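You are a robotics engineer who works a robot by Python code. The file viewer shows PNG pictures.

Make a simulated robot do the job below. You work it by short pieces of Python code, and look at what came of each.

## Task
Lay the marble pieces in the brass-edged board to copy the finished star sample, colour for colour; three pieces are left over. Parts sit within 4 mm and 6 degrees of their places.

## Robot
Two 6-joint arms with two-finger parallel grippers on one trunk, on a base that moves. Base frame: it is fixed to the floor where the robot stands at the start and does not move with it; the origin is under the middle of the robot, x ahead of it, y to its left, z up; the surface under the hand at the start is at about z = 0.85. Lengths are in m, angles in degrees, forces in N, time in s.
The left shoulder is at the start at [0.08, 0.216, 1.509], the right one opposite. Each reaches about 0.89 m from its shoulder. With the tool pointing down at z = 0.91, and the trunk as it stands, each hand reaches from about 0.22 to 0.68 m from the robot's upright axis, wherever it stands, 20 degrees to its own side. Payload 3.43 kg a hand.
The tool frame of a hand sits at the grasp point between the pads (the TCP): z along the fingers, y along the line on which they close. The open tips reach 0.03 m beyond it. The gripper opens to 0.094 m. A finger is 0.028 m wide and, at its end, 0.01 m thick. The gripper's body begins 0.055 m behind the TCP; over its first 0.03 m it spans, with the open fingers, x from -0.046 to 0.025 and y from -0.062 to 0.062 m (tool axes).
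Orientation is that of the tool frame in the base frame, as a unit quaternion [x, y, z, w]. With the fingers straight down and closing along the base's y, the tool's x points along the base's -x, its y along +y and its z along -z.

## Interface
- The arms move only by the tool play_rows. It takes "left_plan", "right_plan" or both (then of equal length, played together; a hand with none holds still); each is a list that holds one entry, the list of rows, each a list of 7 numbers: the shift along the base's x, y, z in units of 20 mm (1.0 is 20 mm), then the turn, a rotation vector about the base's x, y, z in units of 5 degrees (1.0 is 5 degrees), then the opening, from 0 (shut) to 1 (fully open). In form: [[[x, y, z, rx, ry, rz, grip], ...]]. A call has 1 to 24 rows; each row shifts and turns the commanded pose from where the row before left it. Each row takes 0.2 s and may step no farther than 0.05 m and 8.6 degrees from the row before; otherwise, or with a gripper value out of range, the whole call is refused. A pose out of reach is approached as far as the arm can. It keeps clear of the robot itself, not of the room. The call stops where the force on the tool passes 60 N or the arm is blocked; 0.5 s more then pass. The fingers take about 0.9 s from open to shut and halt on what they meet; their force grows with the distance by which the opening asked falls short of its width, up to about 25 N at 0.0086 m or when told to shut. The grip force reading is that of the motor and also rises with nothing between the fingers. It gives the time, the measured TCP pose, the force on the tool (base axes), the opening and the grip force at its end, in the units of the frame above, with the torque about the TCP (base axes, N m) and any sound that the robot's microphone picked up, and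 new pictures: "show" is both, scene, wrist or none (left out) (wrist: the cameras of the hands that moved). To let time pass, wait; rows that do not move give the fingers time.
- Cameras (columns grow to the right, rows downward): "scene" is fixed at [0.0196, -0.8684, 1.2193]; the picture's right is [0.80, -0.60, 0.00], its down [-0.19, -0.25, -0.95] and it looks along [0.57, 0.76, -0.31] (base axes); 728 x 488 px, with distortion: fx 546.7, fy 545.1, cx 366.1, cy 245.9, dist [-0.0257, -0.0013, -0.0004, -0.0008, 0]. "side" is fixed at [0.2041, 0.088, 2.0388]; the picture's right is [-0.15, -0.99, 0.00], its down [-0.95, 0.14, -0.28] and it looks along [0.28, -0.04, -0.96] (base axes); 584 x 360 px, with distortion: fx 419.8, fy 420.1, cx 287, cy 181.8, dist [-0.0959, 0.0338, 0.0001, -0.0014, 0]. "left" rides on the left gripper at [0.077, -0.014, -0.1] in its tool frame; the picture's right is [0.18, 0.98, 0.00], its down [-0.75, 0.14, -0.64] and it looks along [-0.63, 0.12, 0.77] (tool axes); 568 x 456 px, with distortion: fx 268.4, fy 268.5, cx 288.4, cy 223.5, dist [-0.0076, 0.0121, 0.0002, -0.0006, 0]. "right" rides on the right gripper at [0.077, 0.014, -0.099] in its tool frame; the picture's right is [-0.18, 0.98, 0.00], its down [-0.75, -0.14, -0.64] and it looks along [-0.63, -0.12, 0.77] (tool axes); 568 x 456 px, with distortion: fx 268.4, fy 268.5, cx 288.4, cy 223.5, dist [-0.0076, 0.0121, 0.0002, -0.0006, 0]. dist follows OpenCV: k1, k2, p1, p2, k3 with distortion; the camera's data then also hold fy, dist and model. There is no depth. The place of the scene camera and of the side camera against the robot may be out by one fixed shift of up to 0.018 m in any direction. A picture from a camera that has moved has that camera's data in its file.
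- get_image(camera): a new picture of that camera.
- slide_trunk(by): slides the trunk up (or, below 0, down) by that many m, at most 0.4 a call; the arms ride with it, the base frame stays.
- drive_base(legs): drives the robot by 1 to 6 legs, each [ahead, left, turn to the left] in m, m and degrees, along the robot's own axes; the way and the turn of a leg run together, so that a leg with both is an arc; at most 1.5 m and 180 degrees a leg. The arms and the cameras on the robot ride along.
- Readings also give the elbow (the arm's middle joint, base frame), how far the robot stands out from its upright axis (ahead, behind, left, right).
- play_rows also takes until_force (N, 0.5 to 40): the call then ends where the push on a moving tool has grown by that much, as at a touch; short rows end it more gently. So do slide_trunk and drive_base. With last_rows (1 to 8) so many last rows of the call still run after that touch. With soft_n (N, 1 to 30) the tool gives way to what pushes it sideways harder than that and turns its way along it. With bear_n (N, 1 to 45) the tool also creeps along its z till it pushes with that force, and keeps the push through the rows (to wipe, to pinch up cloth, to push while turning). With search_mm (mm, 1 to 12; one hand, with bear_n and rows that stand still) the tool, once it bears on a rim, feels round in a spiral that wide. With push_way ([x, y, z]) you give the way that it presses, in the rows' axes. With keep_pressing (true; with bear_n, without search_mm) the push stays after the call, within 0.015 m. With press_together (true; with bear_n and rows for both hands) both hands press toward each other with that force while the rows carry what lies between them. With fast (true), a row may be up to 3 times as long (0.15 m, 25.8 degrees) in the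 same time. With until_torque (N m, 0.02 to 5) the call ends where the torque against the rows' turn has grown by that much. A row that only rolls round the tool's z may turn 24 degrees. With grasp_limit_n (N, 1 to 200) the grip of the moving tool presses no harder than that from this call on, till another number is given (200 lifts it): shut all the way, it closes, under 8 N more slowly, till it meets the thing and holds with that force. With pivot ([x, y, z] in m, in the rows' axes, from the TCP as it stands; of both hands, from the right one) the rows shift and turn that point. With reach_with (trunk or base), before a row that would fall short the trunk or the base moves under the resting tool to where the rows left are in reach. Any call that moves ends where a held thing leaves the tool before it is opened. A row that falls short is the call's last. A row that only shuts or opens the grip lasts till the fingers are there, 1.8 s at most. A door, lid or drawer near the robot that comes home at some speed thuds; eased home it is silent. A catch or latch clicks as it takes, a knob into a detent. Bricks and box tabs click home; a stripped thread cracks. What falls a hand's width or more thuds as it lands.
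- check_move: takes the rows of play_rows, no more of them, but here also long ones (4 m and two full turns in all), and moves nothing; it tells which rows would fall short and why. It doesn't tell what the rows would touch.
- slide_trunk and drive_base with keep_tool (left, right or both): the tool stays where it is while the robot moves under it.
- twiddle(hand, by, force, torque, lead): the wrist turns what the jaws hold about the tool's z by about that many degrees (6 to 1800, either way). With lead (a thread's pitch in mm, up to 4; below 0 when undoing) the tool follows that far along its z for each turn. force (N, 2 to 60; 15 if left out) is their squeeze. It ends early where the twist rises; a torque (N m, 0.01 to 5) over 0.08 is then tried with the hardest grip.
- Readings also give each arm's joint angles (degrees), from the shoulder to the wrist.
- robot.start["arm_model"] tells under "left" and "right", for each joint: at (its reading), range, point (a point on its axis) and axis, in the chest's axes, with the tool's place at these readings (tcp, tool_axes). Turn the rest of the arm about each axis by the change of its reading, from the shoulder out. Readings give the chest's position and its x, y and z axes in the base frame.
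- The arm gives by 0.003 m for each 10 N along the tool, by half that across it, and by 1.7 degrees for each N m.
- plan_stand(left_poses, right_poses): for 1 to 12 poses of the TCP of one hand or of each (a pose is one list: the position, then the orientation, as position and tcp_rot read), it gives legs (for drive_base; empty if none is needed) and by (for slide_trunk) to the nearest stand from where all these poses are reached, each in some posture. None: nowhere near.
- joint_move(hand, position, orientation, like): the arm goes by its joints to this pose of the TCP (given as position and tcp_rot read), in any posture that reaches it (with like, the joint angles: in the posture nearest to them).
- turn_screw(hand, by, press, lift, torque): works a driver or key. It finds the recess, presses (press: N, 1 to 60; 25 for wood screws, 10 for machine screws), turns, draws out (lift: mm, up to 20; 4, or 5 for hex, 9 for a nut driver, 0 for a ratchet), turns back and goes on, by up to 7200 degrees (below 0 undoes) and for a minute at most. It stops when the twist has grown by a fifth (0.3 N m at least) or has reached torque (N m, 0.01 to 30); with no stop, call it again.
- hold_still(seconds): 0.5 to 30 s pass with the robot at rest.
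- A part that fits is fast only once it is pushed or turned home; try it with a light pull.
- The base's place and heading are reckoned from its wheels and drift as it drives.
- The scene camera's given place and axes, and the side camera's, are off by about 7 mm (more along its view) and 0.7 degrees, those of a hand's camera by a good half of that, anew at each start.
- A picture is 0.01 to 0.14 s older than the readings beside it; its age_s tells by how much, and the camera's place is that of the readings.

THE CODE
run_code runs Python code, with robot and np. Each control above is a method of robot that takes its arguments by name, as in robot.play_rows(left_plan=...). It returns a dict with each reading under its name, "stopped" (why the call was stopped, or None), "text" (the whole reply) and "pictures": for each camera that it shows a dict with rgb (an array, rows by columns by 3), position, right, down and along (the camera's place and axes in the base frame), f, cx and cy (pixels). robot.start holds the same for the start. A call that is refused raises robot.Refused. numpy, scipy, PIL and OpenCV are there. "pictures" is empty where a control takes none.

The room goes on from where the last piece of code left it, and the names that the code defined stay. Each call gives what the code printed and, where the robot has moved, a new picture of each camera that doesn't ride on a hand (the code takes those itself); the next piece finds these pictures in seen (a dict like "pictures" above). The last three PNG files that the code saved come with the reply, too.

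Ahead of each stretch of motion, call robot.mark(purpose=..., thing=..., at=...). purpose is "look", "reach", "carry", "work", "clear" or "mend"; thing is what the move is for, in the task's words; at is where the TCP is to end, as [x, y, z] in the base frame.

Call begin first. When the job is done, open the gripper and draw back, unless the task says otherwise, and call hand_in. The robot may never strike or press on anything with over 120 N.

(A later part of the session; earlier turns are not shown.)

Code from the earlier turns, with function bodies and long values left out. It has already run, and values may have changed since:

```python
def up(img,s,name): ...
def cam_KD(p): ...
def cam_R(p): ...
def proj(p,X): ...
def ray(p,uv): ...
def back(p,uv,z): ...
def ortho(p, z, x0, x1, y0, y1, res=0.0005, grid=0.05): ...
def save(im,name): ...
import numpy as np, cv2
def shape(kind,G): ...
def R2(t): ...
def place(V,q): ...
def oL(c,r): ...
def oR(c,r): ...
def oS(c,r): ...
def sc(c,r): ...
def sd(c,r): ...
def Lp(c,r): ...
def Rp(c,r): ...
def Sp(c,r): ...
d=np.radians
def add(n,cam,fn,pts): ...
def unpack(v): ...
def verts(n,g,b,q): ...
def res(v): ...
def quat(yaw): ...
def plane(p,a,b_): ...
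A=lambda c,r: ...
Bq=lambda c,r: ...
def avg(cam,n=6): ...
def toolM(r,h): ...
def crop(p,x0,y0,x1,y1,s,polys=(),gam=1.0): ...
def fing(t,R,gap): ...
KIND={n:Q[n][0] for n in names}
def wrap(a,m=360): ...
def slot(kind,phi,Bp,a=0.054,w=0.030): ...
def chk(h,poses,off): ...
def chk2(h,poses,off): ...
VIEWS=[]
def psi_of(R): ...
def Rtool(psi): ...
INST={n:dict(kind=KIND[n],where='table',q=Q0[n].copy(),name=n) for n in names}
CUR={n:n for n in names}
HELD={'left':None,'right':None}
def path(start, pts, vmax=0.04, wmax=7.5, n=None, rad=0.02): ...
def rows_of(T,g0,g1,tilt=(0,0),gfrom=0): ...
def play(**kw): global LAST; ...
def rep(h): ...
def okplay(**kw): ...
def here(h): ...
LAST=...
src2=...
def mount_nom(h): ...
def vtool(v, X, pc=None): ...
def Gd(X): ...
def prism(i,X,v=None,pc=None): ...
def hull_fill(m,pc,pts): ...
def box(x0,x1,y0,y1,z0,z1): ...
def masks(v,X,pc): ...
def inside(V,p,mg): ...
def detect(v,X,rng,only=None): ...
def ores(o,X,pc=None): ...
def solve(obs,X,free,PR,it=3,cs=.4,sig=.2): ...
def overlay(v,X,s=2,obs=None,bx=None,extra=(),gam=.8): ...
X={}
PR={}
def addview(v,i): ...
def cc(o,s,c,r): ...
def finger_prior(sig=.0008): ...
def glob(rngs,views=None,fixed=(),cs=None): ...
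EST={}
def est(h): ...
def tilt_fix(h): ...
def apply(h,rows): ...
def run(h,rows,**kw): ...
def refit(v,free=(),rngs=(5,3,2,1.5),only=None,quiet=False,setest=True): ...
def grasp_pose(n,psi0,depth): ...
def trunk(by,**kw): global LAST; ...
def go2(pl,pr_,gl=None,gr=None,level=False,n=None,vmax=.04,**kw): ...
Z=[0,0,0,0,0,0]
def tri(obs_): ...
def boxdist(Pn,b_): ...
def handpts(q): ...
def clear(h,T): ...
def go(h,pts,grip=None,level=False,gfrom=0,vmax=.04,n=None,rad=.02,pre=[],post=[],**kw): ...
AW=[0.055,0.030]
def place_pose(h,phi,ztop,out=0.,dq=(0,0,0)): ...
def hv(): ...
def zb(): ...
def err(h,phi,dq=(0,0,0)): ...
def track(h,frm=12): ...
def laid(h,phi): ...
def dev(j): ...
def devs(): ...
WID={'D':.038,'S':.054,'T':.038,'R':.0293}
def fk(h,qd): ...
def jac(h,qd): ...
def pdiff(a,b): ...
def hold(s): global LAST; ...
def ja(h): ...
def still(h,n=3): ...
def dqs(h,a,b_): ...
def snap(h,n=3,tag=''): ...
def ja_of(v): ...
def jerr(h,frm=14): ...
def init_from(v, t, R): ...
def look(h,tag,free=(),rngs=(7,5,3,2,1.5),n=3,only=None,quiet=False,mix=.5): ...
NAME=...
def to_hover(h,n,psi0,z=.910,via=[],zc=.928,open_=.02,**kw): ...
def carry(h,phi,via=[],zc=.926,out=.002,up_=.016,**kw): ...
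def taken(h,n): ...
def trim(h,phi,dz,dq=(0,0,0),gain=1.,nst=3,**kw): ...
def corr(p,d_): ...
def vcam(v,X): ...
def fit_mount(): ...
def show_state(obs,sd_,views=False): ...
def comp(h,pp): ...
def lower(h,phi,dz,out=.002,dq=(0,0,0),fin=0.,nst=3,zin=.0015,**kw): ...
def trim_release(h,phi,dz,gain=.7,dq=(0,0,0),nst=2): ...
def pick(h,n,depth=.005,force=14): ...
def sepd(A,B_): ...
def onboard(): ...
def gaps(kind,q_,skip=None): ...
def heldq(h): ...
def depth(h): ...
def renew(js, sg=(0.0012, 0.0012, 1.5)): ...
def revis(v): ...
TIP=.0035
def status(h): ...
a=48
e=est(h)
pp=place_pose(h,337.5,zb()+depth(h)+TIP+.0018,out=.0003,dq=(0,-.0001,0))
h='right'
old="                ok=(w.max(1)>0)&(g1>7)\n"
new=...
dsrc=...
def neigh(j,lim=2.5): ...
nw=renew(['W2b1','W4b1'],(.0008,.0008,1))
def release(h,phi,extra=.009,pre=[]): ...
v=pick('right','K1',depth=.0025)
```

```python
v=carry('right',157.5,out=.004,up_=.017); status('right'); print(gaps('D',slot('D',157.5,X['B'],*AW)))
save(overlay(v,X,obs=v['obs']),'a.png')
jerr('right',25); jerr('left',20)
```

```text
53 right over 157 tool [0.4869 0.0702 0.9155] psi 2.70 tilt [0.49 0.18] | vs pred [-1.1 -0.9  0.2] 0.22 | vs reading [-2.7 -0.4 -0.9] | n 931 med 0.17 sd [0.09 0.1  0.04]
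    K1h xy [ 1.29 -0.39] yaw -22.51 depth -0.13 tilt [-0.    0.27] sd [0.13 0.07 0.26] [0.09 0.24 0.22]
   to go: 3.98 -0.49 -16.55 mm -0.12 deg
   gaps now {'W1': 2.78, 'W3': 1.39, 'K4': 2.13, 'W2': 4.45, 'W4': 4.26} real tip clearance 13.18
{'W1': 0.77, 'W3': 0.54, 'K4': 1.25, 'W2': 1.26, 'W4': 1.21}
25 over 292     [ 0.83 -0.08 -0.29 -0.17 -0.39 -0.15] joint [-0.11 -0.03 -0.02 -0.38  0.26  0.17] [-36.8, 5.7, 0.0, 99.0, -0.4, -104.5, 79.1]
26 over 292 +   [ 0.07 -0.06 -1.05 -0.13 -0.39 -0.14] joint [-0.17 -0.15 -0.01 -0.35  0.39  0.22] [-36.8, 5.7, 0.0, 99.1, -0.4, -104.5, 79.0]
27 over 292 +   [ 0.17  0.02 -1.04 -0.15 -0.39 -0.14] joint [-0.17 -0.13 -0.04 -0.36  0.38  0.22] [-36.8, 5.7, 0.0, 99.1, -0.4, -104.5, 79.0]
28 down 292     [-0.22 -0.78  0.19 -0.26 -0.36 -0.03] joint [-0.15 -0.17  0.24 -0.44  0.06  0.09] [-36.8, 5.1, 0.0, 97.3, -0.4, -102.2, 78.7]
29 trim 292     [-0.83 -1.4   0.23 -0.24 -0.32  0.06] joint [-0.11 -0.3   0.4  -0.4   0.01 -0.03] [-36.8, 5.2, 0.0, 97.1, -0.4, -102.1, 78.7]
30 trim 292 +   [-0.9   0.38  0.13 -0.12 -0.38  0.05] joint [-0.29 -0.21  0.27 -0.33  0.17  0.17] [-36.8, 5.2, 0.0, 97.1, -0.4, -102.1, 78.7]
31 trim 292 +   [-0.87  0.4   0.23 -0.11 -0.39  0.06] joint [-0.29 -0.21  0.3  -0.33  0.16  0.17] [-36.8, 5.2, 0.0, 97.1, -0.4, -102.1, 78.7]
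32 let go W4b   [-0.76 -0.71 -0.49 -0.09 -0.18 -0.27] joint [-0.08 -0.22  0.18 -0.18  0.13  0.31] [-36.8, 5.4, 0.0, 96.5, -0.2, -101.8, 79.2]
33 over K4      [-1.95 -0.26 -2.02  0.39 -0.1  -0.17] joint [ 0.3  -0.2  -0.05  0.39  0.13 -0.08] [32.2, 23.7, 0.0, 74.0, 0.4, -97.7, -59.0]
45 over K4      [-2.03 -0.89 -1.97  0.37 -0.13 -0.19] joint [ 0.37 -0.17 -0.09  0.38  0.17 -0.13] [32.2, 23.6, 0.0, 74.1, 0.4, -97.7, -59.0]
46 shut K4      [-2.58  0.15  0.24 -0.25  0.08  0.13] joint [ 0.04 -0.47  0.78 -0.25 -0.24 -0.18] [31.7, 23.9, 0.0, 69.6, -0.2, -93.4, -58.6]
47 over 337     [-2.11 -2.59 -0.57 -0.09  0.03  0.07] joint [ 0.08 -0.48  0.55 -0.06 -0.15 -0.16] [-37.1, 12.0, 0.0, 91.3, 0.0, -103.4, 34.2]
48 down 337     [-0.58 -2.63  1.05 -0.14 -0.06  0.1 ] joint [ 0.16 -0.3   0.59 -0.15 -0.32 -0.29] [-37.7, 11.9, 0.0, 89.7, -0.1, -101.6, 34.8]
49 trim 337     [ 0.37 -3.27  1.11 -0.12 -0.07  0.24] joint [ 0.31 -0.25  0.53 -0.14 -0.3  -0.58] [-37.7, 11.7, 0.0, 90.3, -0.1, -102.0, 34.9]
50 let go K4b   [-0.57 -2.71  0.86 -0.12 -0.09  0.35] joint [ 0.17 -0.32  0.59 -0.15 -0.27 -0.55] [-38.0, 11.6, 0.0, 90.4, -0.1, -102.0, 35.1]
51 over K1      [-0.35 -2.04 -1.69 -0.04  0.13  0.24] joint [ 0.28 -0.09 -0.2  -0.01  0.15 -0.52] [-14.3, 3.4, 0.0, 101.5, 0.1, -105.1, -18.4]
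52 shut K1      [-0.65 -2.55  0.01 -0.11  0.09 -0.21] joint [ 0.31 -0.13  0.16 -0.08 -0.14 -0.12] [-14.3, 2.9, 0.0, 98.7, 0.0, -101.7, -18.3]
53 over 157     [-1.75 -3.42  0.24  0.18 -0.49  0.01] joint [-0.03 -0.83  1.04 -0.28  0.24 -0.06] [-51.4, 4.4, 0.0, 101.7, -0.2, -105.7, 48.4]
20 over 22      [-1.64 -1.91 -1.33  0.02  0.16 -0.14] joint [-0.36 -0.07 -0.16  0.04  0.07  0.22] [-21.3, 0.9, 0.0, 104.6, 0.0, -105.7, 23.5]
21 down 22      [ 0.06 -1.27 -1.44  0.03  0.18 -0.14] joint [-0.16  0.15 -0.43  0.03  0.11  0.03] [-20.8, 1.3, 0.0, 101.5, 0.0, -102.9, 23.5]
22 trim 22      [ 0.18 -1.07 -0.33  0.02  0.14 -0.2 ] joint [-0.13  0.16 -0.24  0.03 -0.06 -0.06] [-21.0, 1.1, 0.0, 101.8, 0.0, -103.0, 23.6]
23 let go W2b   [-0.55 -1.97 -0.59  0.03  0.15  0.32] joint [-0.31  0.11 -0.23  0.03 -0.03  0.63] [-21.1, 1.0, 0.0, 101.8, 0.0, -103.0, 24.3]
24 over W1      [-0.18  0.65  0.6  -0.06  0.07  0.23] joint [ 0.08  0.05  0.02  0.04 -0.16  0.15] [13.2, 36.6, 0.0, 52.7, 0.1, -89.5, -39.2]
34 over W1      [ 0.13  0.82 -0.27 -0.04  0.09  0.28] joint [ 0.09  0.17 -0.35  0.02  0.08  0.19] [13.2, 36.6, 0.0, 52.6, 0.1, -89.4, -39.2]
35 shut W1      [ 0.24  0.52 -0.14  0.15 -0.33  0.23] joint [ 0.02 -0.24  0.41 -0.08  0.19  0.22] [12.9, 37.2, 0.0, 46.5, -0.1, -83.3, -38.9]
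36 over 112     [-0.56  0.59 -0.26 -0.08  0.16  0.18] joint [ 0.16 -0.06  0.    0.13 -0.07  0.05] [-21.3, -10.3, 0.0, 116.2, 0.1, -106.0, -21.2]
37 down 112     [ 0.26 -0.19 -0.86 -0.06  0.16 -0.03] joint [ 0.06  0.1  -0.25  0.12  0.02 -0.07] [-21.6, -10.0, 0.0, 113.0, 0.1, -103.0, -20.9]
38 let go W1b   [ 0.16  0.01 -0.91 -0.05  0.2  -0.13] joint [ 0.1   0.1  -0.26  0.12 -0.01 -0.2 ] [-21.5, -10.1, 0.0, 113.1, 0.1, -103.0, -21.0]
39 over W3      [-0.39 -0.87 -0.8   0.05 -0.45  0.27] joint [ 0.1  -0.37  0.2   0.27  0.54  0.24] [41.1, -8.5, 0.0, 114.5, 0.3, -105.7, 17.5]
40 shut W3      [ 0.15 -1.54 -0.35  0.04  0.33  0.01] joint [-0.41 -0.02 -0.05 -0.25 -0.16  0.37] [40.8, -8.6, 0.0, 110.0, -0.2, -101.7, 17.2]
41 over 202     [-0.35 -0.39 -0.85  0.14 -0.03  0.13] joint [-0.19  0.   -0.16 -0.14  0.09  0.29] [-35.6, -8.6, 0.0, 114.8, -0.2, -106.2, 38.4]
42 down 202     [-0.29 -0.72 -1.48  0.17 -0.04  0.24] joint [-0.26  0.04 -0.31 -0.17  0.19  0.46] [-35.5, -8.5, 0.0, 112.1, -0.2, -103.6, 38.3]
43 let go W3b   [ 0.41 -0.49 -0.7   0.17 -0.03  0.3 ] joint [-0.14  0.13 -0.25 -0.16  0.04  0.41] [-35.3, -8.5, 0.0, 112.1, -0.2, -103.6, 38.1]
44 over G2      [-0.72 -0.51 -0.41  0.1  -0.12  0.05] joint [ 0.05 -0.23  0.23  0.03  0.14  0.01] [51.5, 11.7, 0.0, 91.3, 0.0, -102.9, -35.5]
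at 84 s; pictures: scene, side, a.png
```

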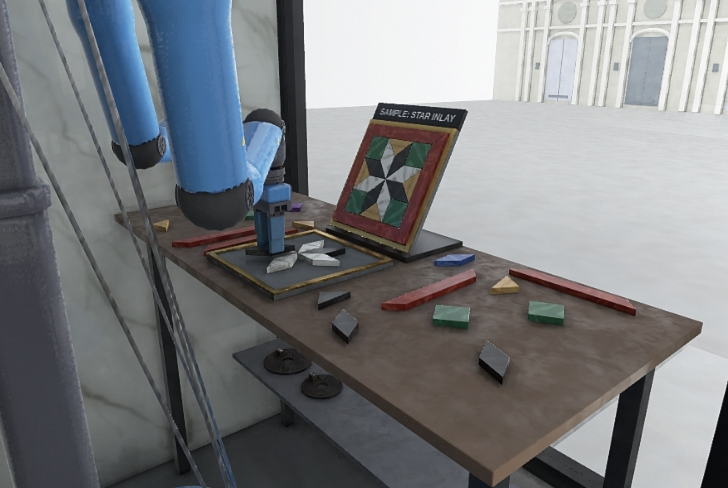

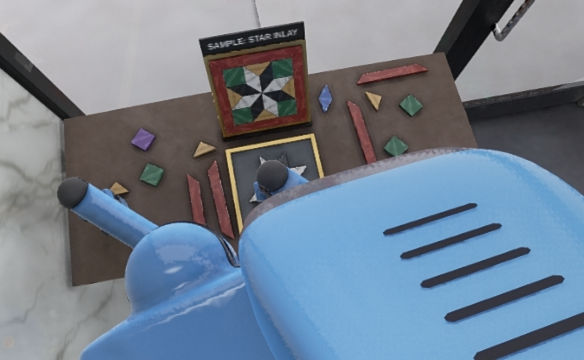

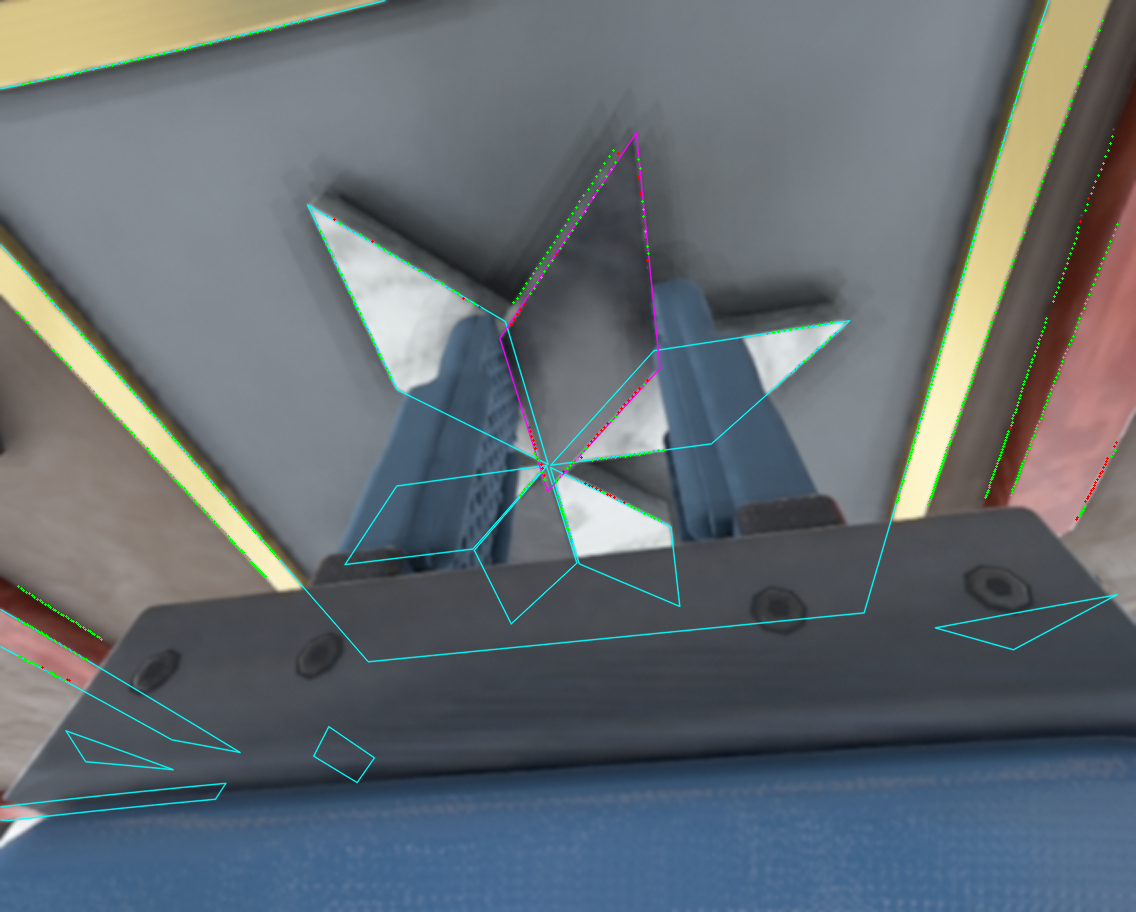

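```python
def incrop(i,g=.55): 
    v=VIEWS[i]; pc=vcam(v,X); return crop(pc,225,50,360,265,4,gam=g)
def with_model(i,q_):
    v=VIEWS[i]; X2=dict(X); X2[v['held']]=q_; pc=vcam(v,X); top,bot=prism(v['held'],X2,v,pc); return crop(pc,225,50,360,265,4,[(top,(255,0,255)),(bot,(255,255,0))],gam=.55)
qs=np.r_[.00042,-.00037,d(-22.55),-.03+.0007,0,0]
save(np.hstack([incrop(52),incrop(53),with_model(53,qs)]),'a.png')
```

```text
at 84 s; pictures: a.png
```

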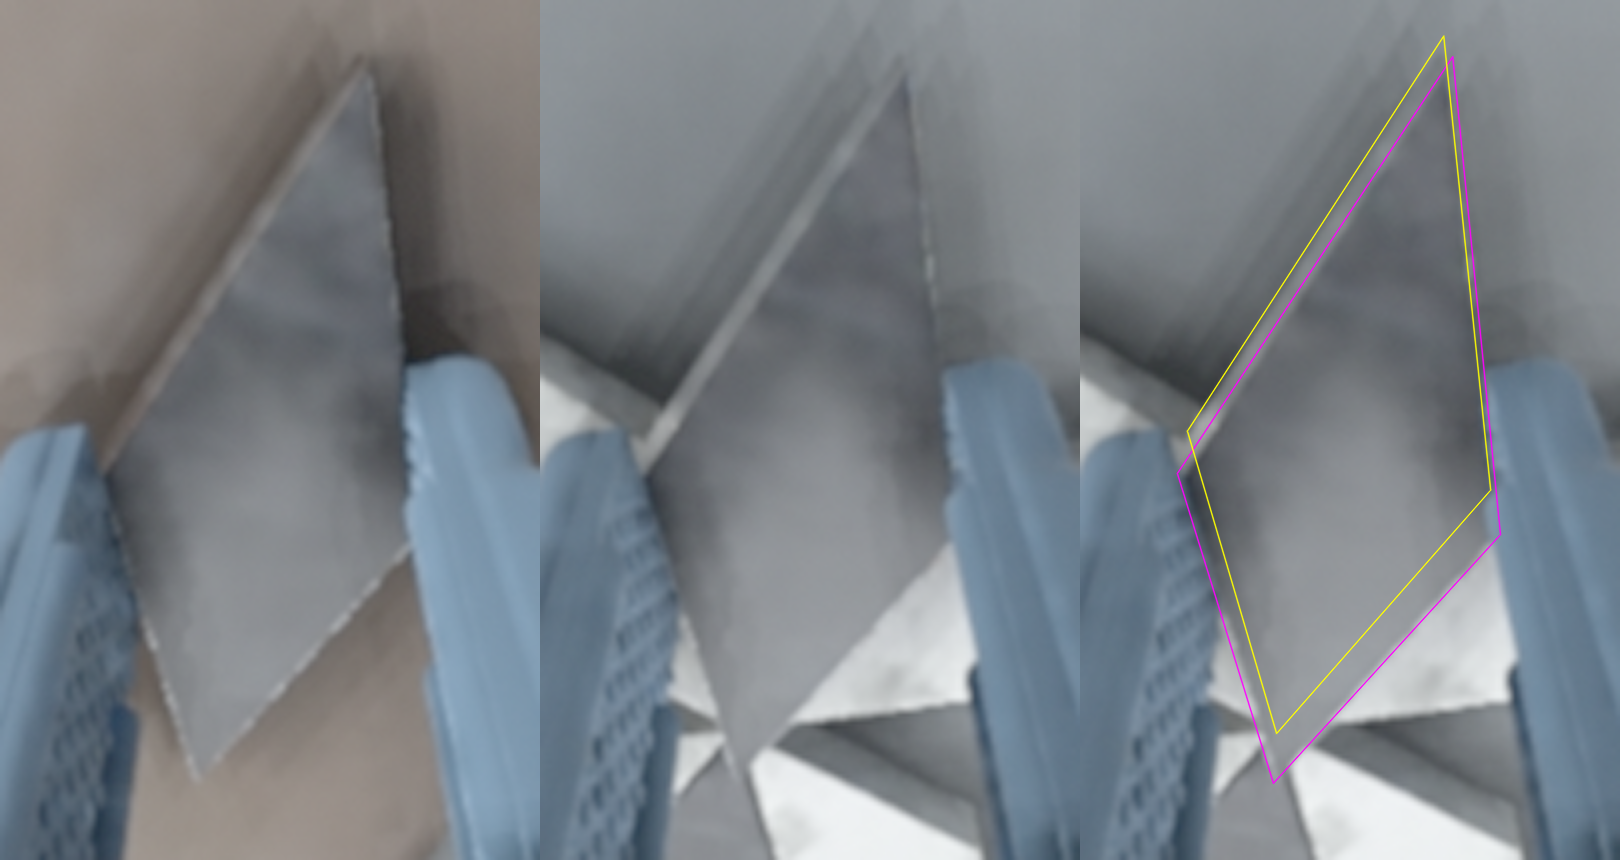

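```python
def freeze(i,s=1.): PR[i]=(X[i].copy(),np.array([.00015,.00008,d(.08),.00015,d(.1),d(.1)])*s)
X['K1h']=qs.copy(); freeze('K1h',.2); refit(VIEWS[53],['K1h'],rngs=(2,1.5))
ZB={'left':0.,'right':-.0012}
def pick(h,n,depth=.0018,force=14):
    if VIEWS[-1]['tag']!='over '+n: look(h,'over '+n,[n])
    gp=grasp_pose(n,est(h)[3],depth); gp[2]+=ZB[h]; robot.mark(purpose='reach',thing=NAME[n[0]],at=gp[:3].tolist())
    go(h,[gp+[0,0,.012,0],gp],n=5,rad=.008,level=True,post=[Z+[0]],grasp_limit_n=force)
    taken(h,n); i=n+'h'
    v=look(h,'shut '+n,[i],quiet=True); dz=Gd(X)['zt']-EST[h][0][2]
    PR[i][0][3]=dz; PR[i][1][3]=.0004; refit(v,[i],rngs=(2,1.5)); freeze(i,.2 if n[0]=='K' else 1)
    print('   gap',LAST[h+'_finger_gap'],'grip',LAST[h+'_gripper_force'],'depth by tool z %.2f'%((dz+.03)*1000))
    if abs(LAST[h+'_finger_gap']-WID[KIND[n]])>.004: raise RuntimeError('grip width')
    return v
h='right'
e=lower(h,157.5,depth(h)+TIP+.0022,out=.0035,fin=.0005,nst=2,zin=.0008,until_force=4); status(h)
v=VIEWS[-1]; save(overlay(v,X,obs=v['obs']),'a.png')
```

```text
53 right over 157 tool [0.4869 0.0702 0.9155] psi 2.70 tilt [0.49 0.18] | vs pred [-1.1 -0.9  0.2] 0.22 | vs reading [-2.7 -0.4 -0.9] | n 925 med 0.18 sd [0.09 0.1  0.04]
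    K1h xy [ 0.43 -0.37] yaw -22.55 depth 0.70 tilt [0. 0.] sd [0.03 0.02 0.03] [0.02 0.02 0.02]
   comp [0. 0. 0. 0.]
54 right down 157 tool [0.4912 0.0708 0.9051] psi 2.76 tilt [0.49 0.15] | vs pred [-0.1  0.9  0.6] 0.14 | vs reading [-1.6  0.6  0.9] | n 784 med 0.19 sd [0.1  0.1  0.04]
    K1h xy [ 0.42 -0.37] yaw -22.55 depth 0.70 tilt [-0.  0.] sd [0.03 0.02 0.03] [0.02 0.02 0.02]
   to go: 0.57 -1.06 -7.02 mm -0.14 deg
   cmd dq [ 0.54  0.17 -2.19  0.    2.02 -0.45] excess [-0.11  0.13 -0.04 -0.02 -0.11 -0.03]
   t 85.6 [-51.0, 4.6, 0.0, 99.5, -0.2, -103.8, 48.0] F [1.0, 0.0, -0.8]
   gaps now {'W1': 0.04, 'W3': 1.8, 'K4': 2.52, 'W2': 2.31, 'W4': 2.47} real tip clearance 2.83
at 86 s; pictures: scene, side, a.png
```

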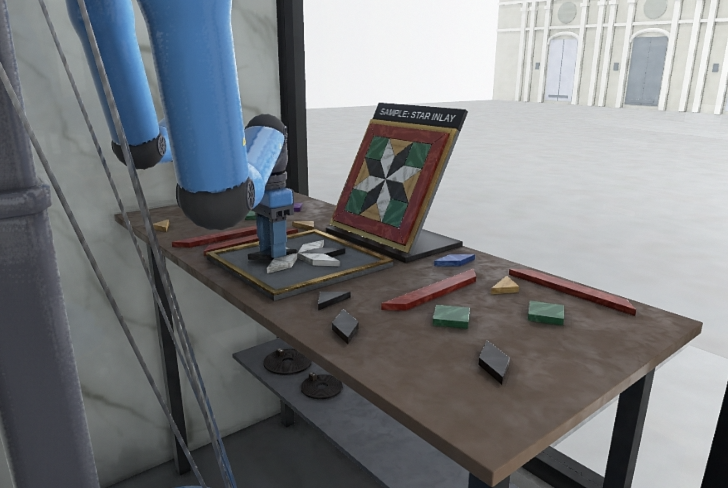

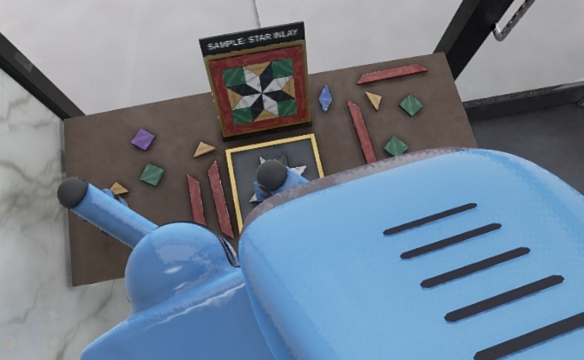

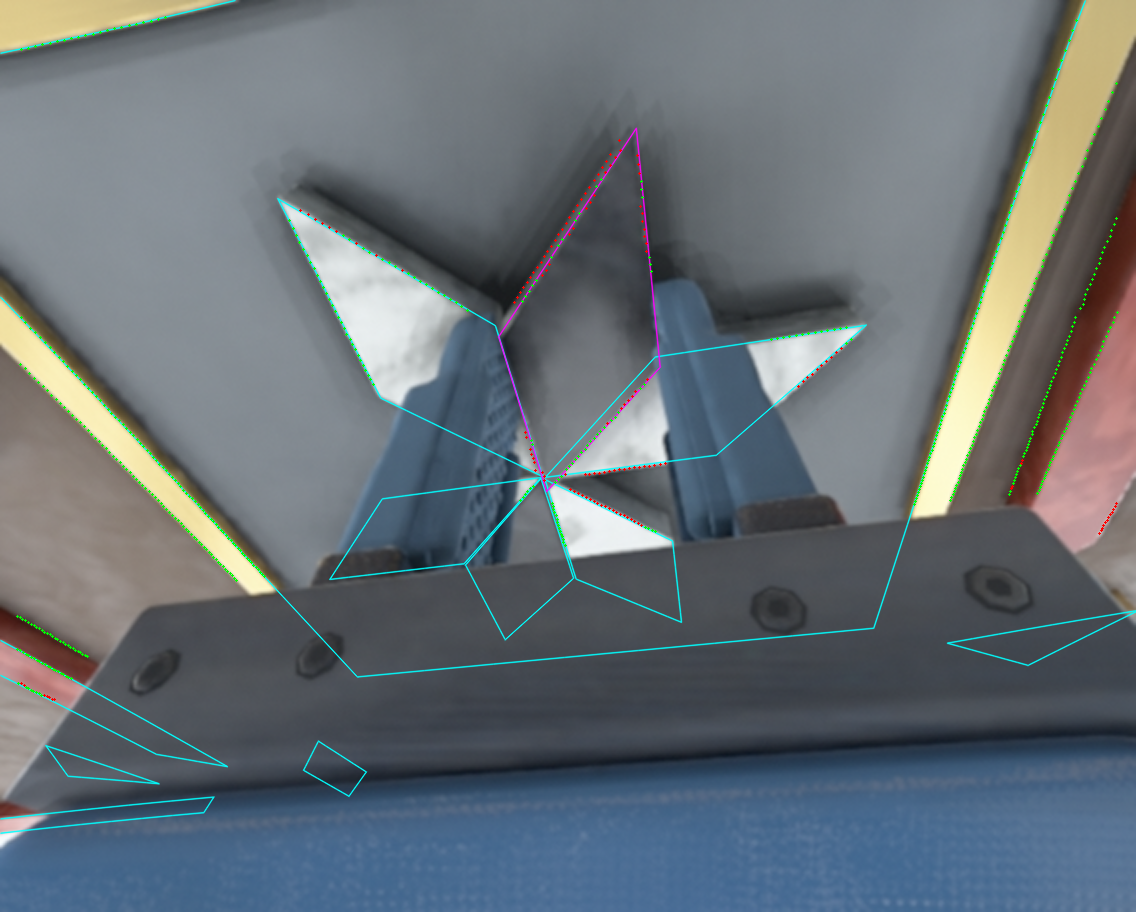

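```python
h='right'
v=trim_release(h,157.5,depth(h)+TIP+.0016,gain=.8); devs(); ja(h)
save(overlay(v,X,obs=v['obs'],s=4,bx=(130,40,450,310)),'a.png')
to_hover('right','K2',37); v=pick('right','K2'); save(overlay(v,X,obs=v['obs'],s=3,bx=(100,30,470,330)),'b.png')
v=carry('right',247.5,out=.004,up_=.017); status('right'); print(gaps('D',slot('D',247.5,X['B'],*AW))); save(overlay(v,X,obs=v['obs']),'c.png')
```

```text
by hand [1.01 0.88 0.11]
55 right let go K1b tool [0.4925 0.0706 0.9038] psi 2.72 tilt [0.42 0.1 ] | vs pred [ 0.9  0.7 -0.3] 0.07 | vs reading [-2.2 -0.5 -0.2] | n 779 med 0.14 sd [0.14 0.12 0.05]
after [0.57 0.89 0.52]
   cmd dq [ 0.13 -0.08 -0.08  0.    0.16 -0.02] excess [ 0.05  0.21 -0.31  0.02  0.03 -0.12]
K1@157 (0.6,0.9) 0.5°; W1@112 (0.8,0.7) 0.4°; W3@202 (-0.2,0.2) -0.1°; K4@337 (-1.1,0.2) 0.6°; W2@22 (-1.5,-0.1) 0.1°; W4@292 (-1.3,0.8) 0.3°
   t 87.2 [-50.8, 4.7, 0.0, 99.2, -0.2, -103.5, 47.8] F [0.1, -0.5, -0.2]
56 right over K2 tool [ 0.4502 -0.2477  0.911 ] psi 36.93 tilt [-0.19 -0.19] | vs pred [ 1.6 -0.4  1. ] -0.32 | vs reading [-1.6 -0.3 -0.2] | n 401 med 0.16 sd [0.27 0.21 0.11]
   grasp delta [-0.0014  0.0008 -0.0269  0.227 ]
57 right shut K2 tool [ 0.4485 -0.2479  0.8859] psi 37.39 tilt [0.06 0.31] | vs pred [-0.3 -1.  -0.2] 0.23 | vs reading [-1.1 -0.9 -0.1] | n 205 med 0.15 sd [0.28 0.23 0.29]
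    K2h xy [ 1.33 -0.31] yaw 22.60 depth 2.09 tilt [0.02 0.51] sd [0.13 0.09 0.27] [0.11 0.24 0.22]
   gap 0.0375 grip 12.2 depth by tool z 3.21
58 right over 247 tool [0.518  0.0004 0.913 ] psi 47.49 tilt [-0.04 -0.26] | vs pred [-2.1  0.7 -0.7] 0.03 | vs reading [-1.6 -1.6  1.1] | n 667 med 0.22 sd [0.09 0.17 0.04]
    K2h xy [ 1.33 -0.31] yaw 22.61 depth 2.09 tilt [0.02 0.51] sd [0.03 0.02 0.03] [0.02 0.02 0.02]
   to go: 3.50 3.11 -16.31 mm -0.03 deg
   gaps now {'W3': 0.79, 'K4': 5.36, 'W2': 4.55, 'W4': 3.13} real tip clearance 10.72
{'K1': 3.01, 'W1': 3.18, 'W3': 1.22, 'K4': 0.6, 'W2': 1.49, 'W4': -0.57}
at 96 s; pictures: scene, side, a.png, b.png, c.png
```

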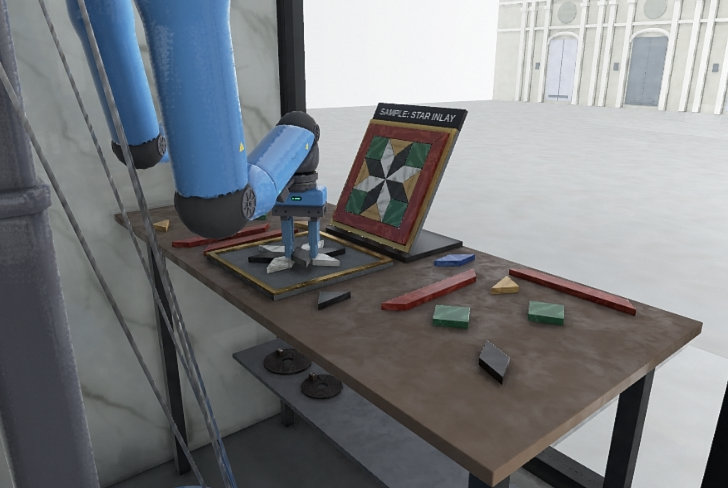

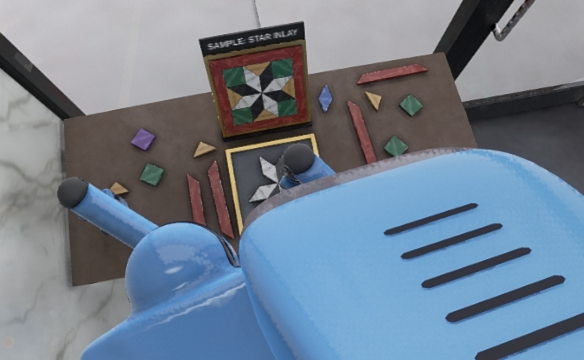

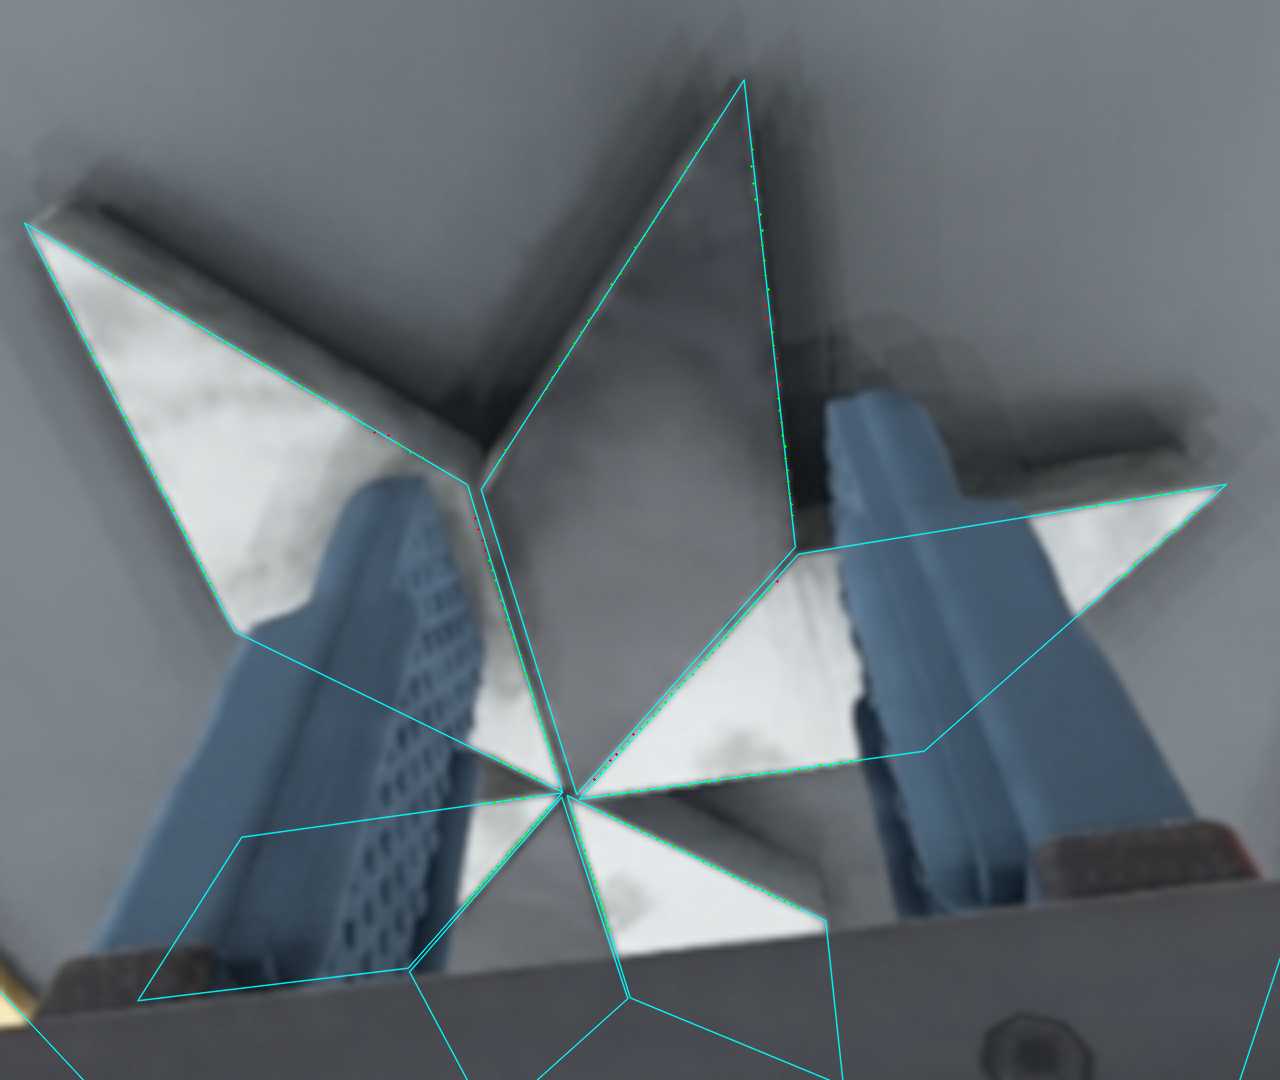

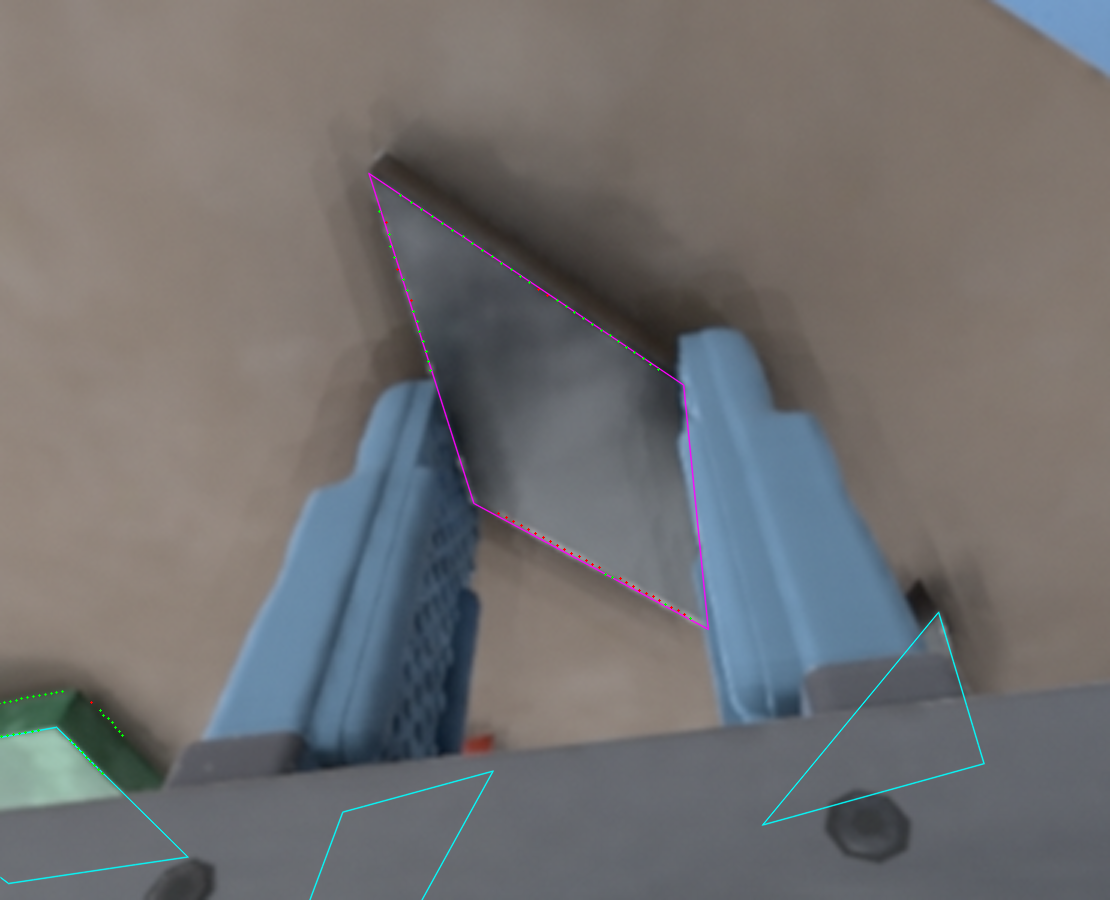

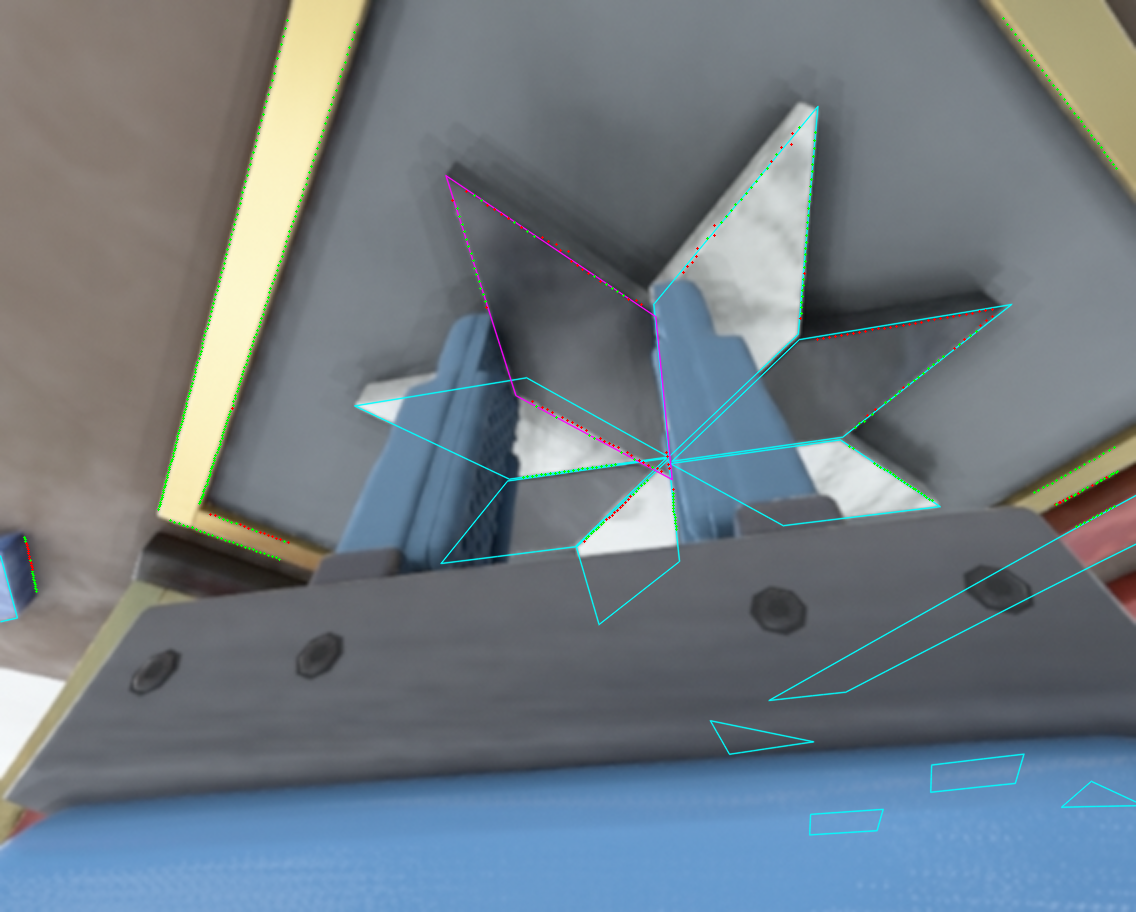

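```python
dsrc=dsrc.replace("ss[jr]+.15","ss[jr]+.45"); exec(dsrc)
h='right'; X['K2h']=np.r_[.00105,-.00035,d(22.45),-.03+.0028,0,0]; freeze('K2h',.2); refit(VIEWS[58],['K2h'],rngs=(2,1.5))
e=lower(h,247.5,depth(h)+TIP+.0020,out=.0045,fin=.0004,dq=(-.0003,0,0),nst=2,zin=.0008,until_force=4); status(h)
v=VIEWS[-1]; save(overlay(v,X,obs=v['obs']),'a.png')
```

```text
58 right over 247 tool [0.518  0.0004 0.913 ] psi 47.50 tilt [-0.04 -0.26] | vs pred [-2.2  0.6 -0.7] 0.03 | vs reading [-1.6 -1.6  1.1] | n 652 med 0.22 sd [0.09 0.17 0.04]
    K2h xy [ 1.05 -0.35] yaw 22.45 depth 2.80 tilt [-0.  0.] sd [0.03 0.02 0.03] [0.02 0.02 0.02]
   comp [0. 0. 0. 0.]
59 right down 247 tool [0.5234 0.0031 0.9038] psi 47.52 tilt [ 0.01 -0.21] | vs pred [ 2.2 -0.3 -0.5] -0.10 | vs reading [-2.2 -1.2  0.6] | n 594 med 0.20 sd [0.09 0.16 0.04]
    K2h xy [ 1.05 -0.35] yaw 22.45 depth 2.80 tilt [0. 0.] sd [0.03 0.02 0.03] [0.02 0.02 0.02]
   to go: -2.08 0.68 -7.77 mm 0.10 deg
   cmd dq [-0.03  0.49 -2.13  0.    1.64 -0.09] excess [ 0.27  0.19 -0.31  0.01  0.18 -0.17]
   t 98.0 [-40.2, 1.0, 0.0, 103.6, -0.2, -104.8, -7.5] F [-0.5, 0.1, -1.0]
   gaps now {'K1': 4.03, 'W1': 3.42, 'W3': 3.14, 'K4': -0.04, 'W2': 2.4, 'W4': -2.39} real tip clearance 1.48
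at 98 s; pictures: scene, side, a.png
```

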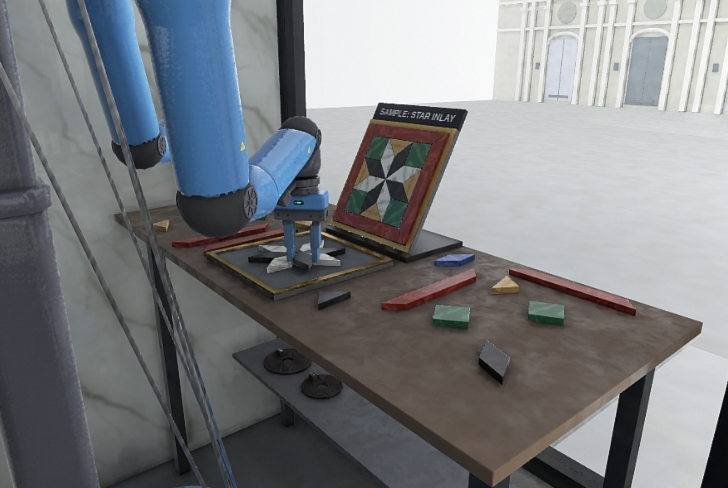

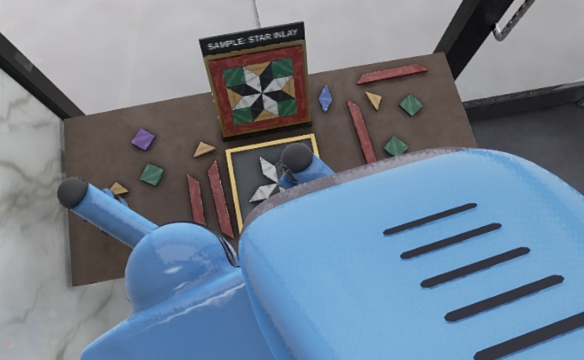

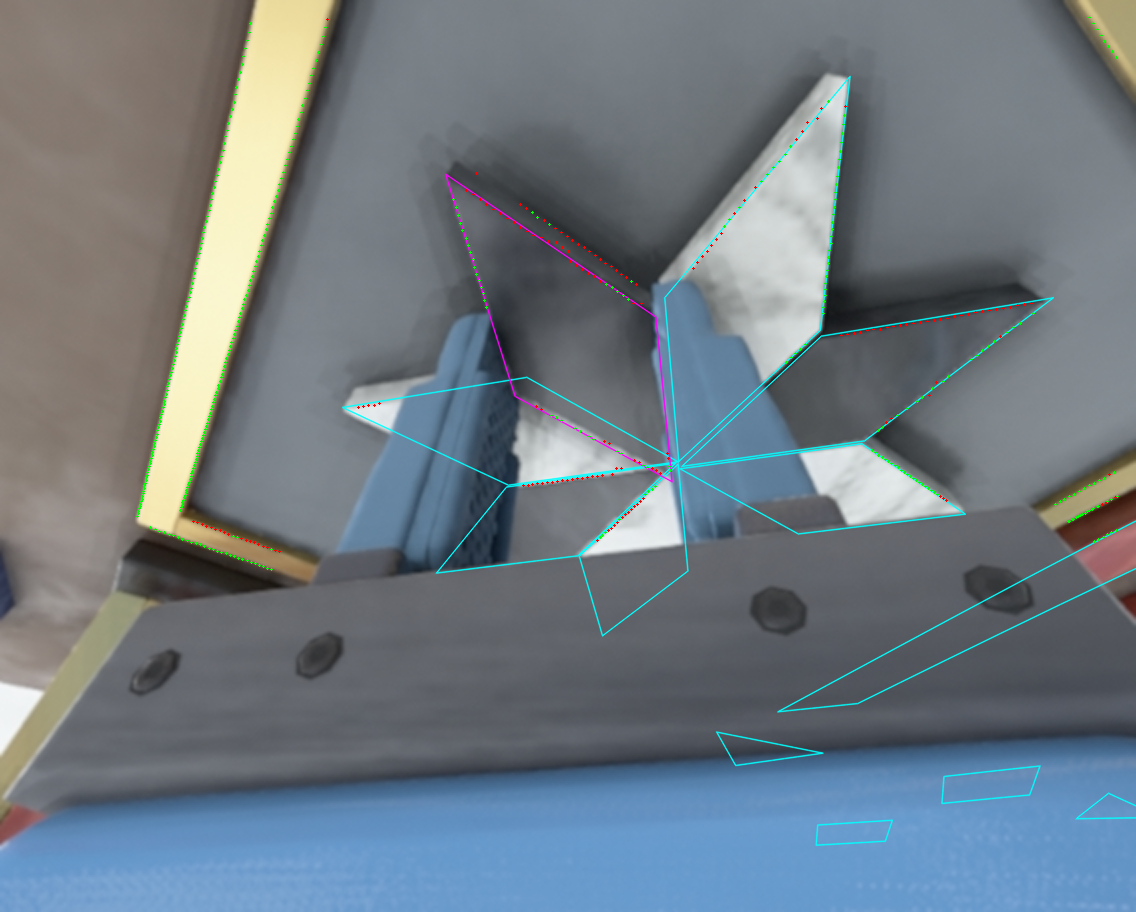

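```python
h='right'; v=VIEWS[59]; nw=renew(onboard(),(.001,.001,1.)); revis(v)
X[CUR['W4']][0]+=.002; X[CUR['K4']][0]+=.001
for n in('W4','K4'): PR[CUR[n]][0][:]=X[CUR[n]]
refit(v,['K2h']+nw,rngs=(4,3,2,1.5)); devs(); err(h,247.5); status(h)
e=trim(h,247.5,depth(h)+TIP+.0017,gain=.75,nst=2); status(h)
v=VIEWS[-1]; refit(v,['K2h']+nw,rngs=(2,1.5)); devs(); err(h,247.5); save(overlay(v,X,obs=v['obs']),'a.png')
```

```text
59 right down 247 tool [0.5235 0.0032 0.904 ] psi 47.53 tilt [-0.03 -0.26] | vs pred [ 2.3 -0.2 -0.3] -0.09 | vs reading [-2.1 -1.1  0.8] | n 611 med 0.12 sd [0.15 0.25 0.04]
    K2h xy [ 1.05 -0.35] yaw 22.45 depth 2.80 tilt [0. 0.] sd [0.03 0.02 0.03] [0.02 0.02 0.02]
K1@157 (1.6,1.2) 0.7°; W1@112 (0.9,0.7) 0.9°; W3@202 (-0.3,0.5) 0.4°; K4@337 (-0.1,0.2) 0.6°; W2@22 (1.1,0.7) 0.7°; W4@292 (0.7,0.8) -0.1°
   to go: -1.87 0.54 -7.97 mm 0.09 deg
   gaps now {'K1': 4.23, 'W1': 3.22, 'W3': 3.33, 'K4': 0.49, 'W2': 2.57, 'W4': -0.1} real tip clearance 1.67
60 right trim 247 tool [0.5216 0.0039 0.904 ] psi 47.49 tilt [-0.01 -0.28] | vs pred [-0.5  0.3  0. ] -0.11 | vs reading [-0.4  0.1  1.2] | n 608 med 0.12 sd [0.09 0.13 0.04]
    K2h xy [ 1.05 -0.35] yaw 22.45 depth 2.80 tilt [0. 0.] sd [0.03 0.02 0.03] [0.02 0.02 0.02]
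   to go: 0.06 -0.12 -8.02 mm 0.13 deg
   cmd dq [-0.19 -0.12  0.15  0.   -0.02  0.13] excess [-0.1  -0.04  0.05 -0.02 -0.    0.2 ]
   t 98.9 [-40.5, 0.9, 0.0, 103.8, -0.2, -104.8, -7.2] F [0.7, 0.0, 0.2]
   gaps now {'K1': 3.48, 'W1': 3.57, 'W3': 1.46, 'K4': 1.34, 'W2': 3.01, 'W4': 1.79} real tip clearance 1.72
60 right trim 247 tool [0.5216 0.0039 0.904 ] psi 47.48 tilt [-0.01 -0.28] | vs pred [-0.5  0.3  0. ] -0.12 | vs reading [-0.4  0.1  1.2] | n 617 med 0.13 sd [0.15 0.25 0.04]
    K2h xy [ 1.05 -0.35] yaw 22.45 depth 2.80 tilt [0. 0.] sd [0.03 0.02 0.03] [0.02 0.02 0.02]
K1@157 (1.6,1.2) 0.7°; W1@112 (0.9,0.7) 0.9°; W3@202 (-0.3,0.5) 0.4°; K4@337 (-0.1,0.2) 0.6°; W2@22 (-1.2,0.7) 0.4°; W4@292 (0.8,0.8) -0.1°
   to go: 0.07 -0.15 -8.04 mm 0.14 deg
at 99 s; pictures: scene, side, a.png
```

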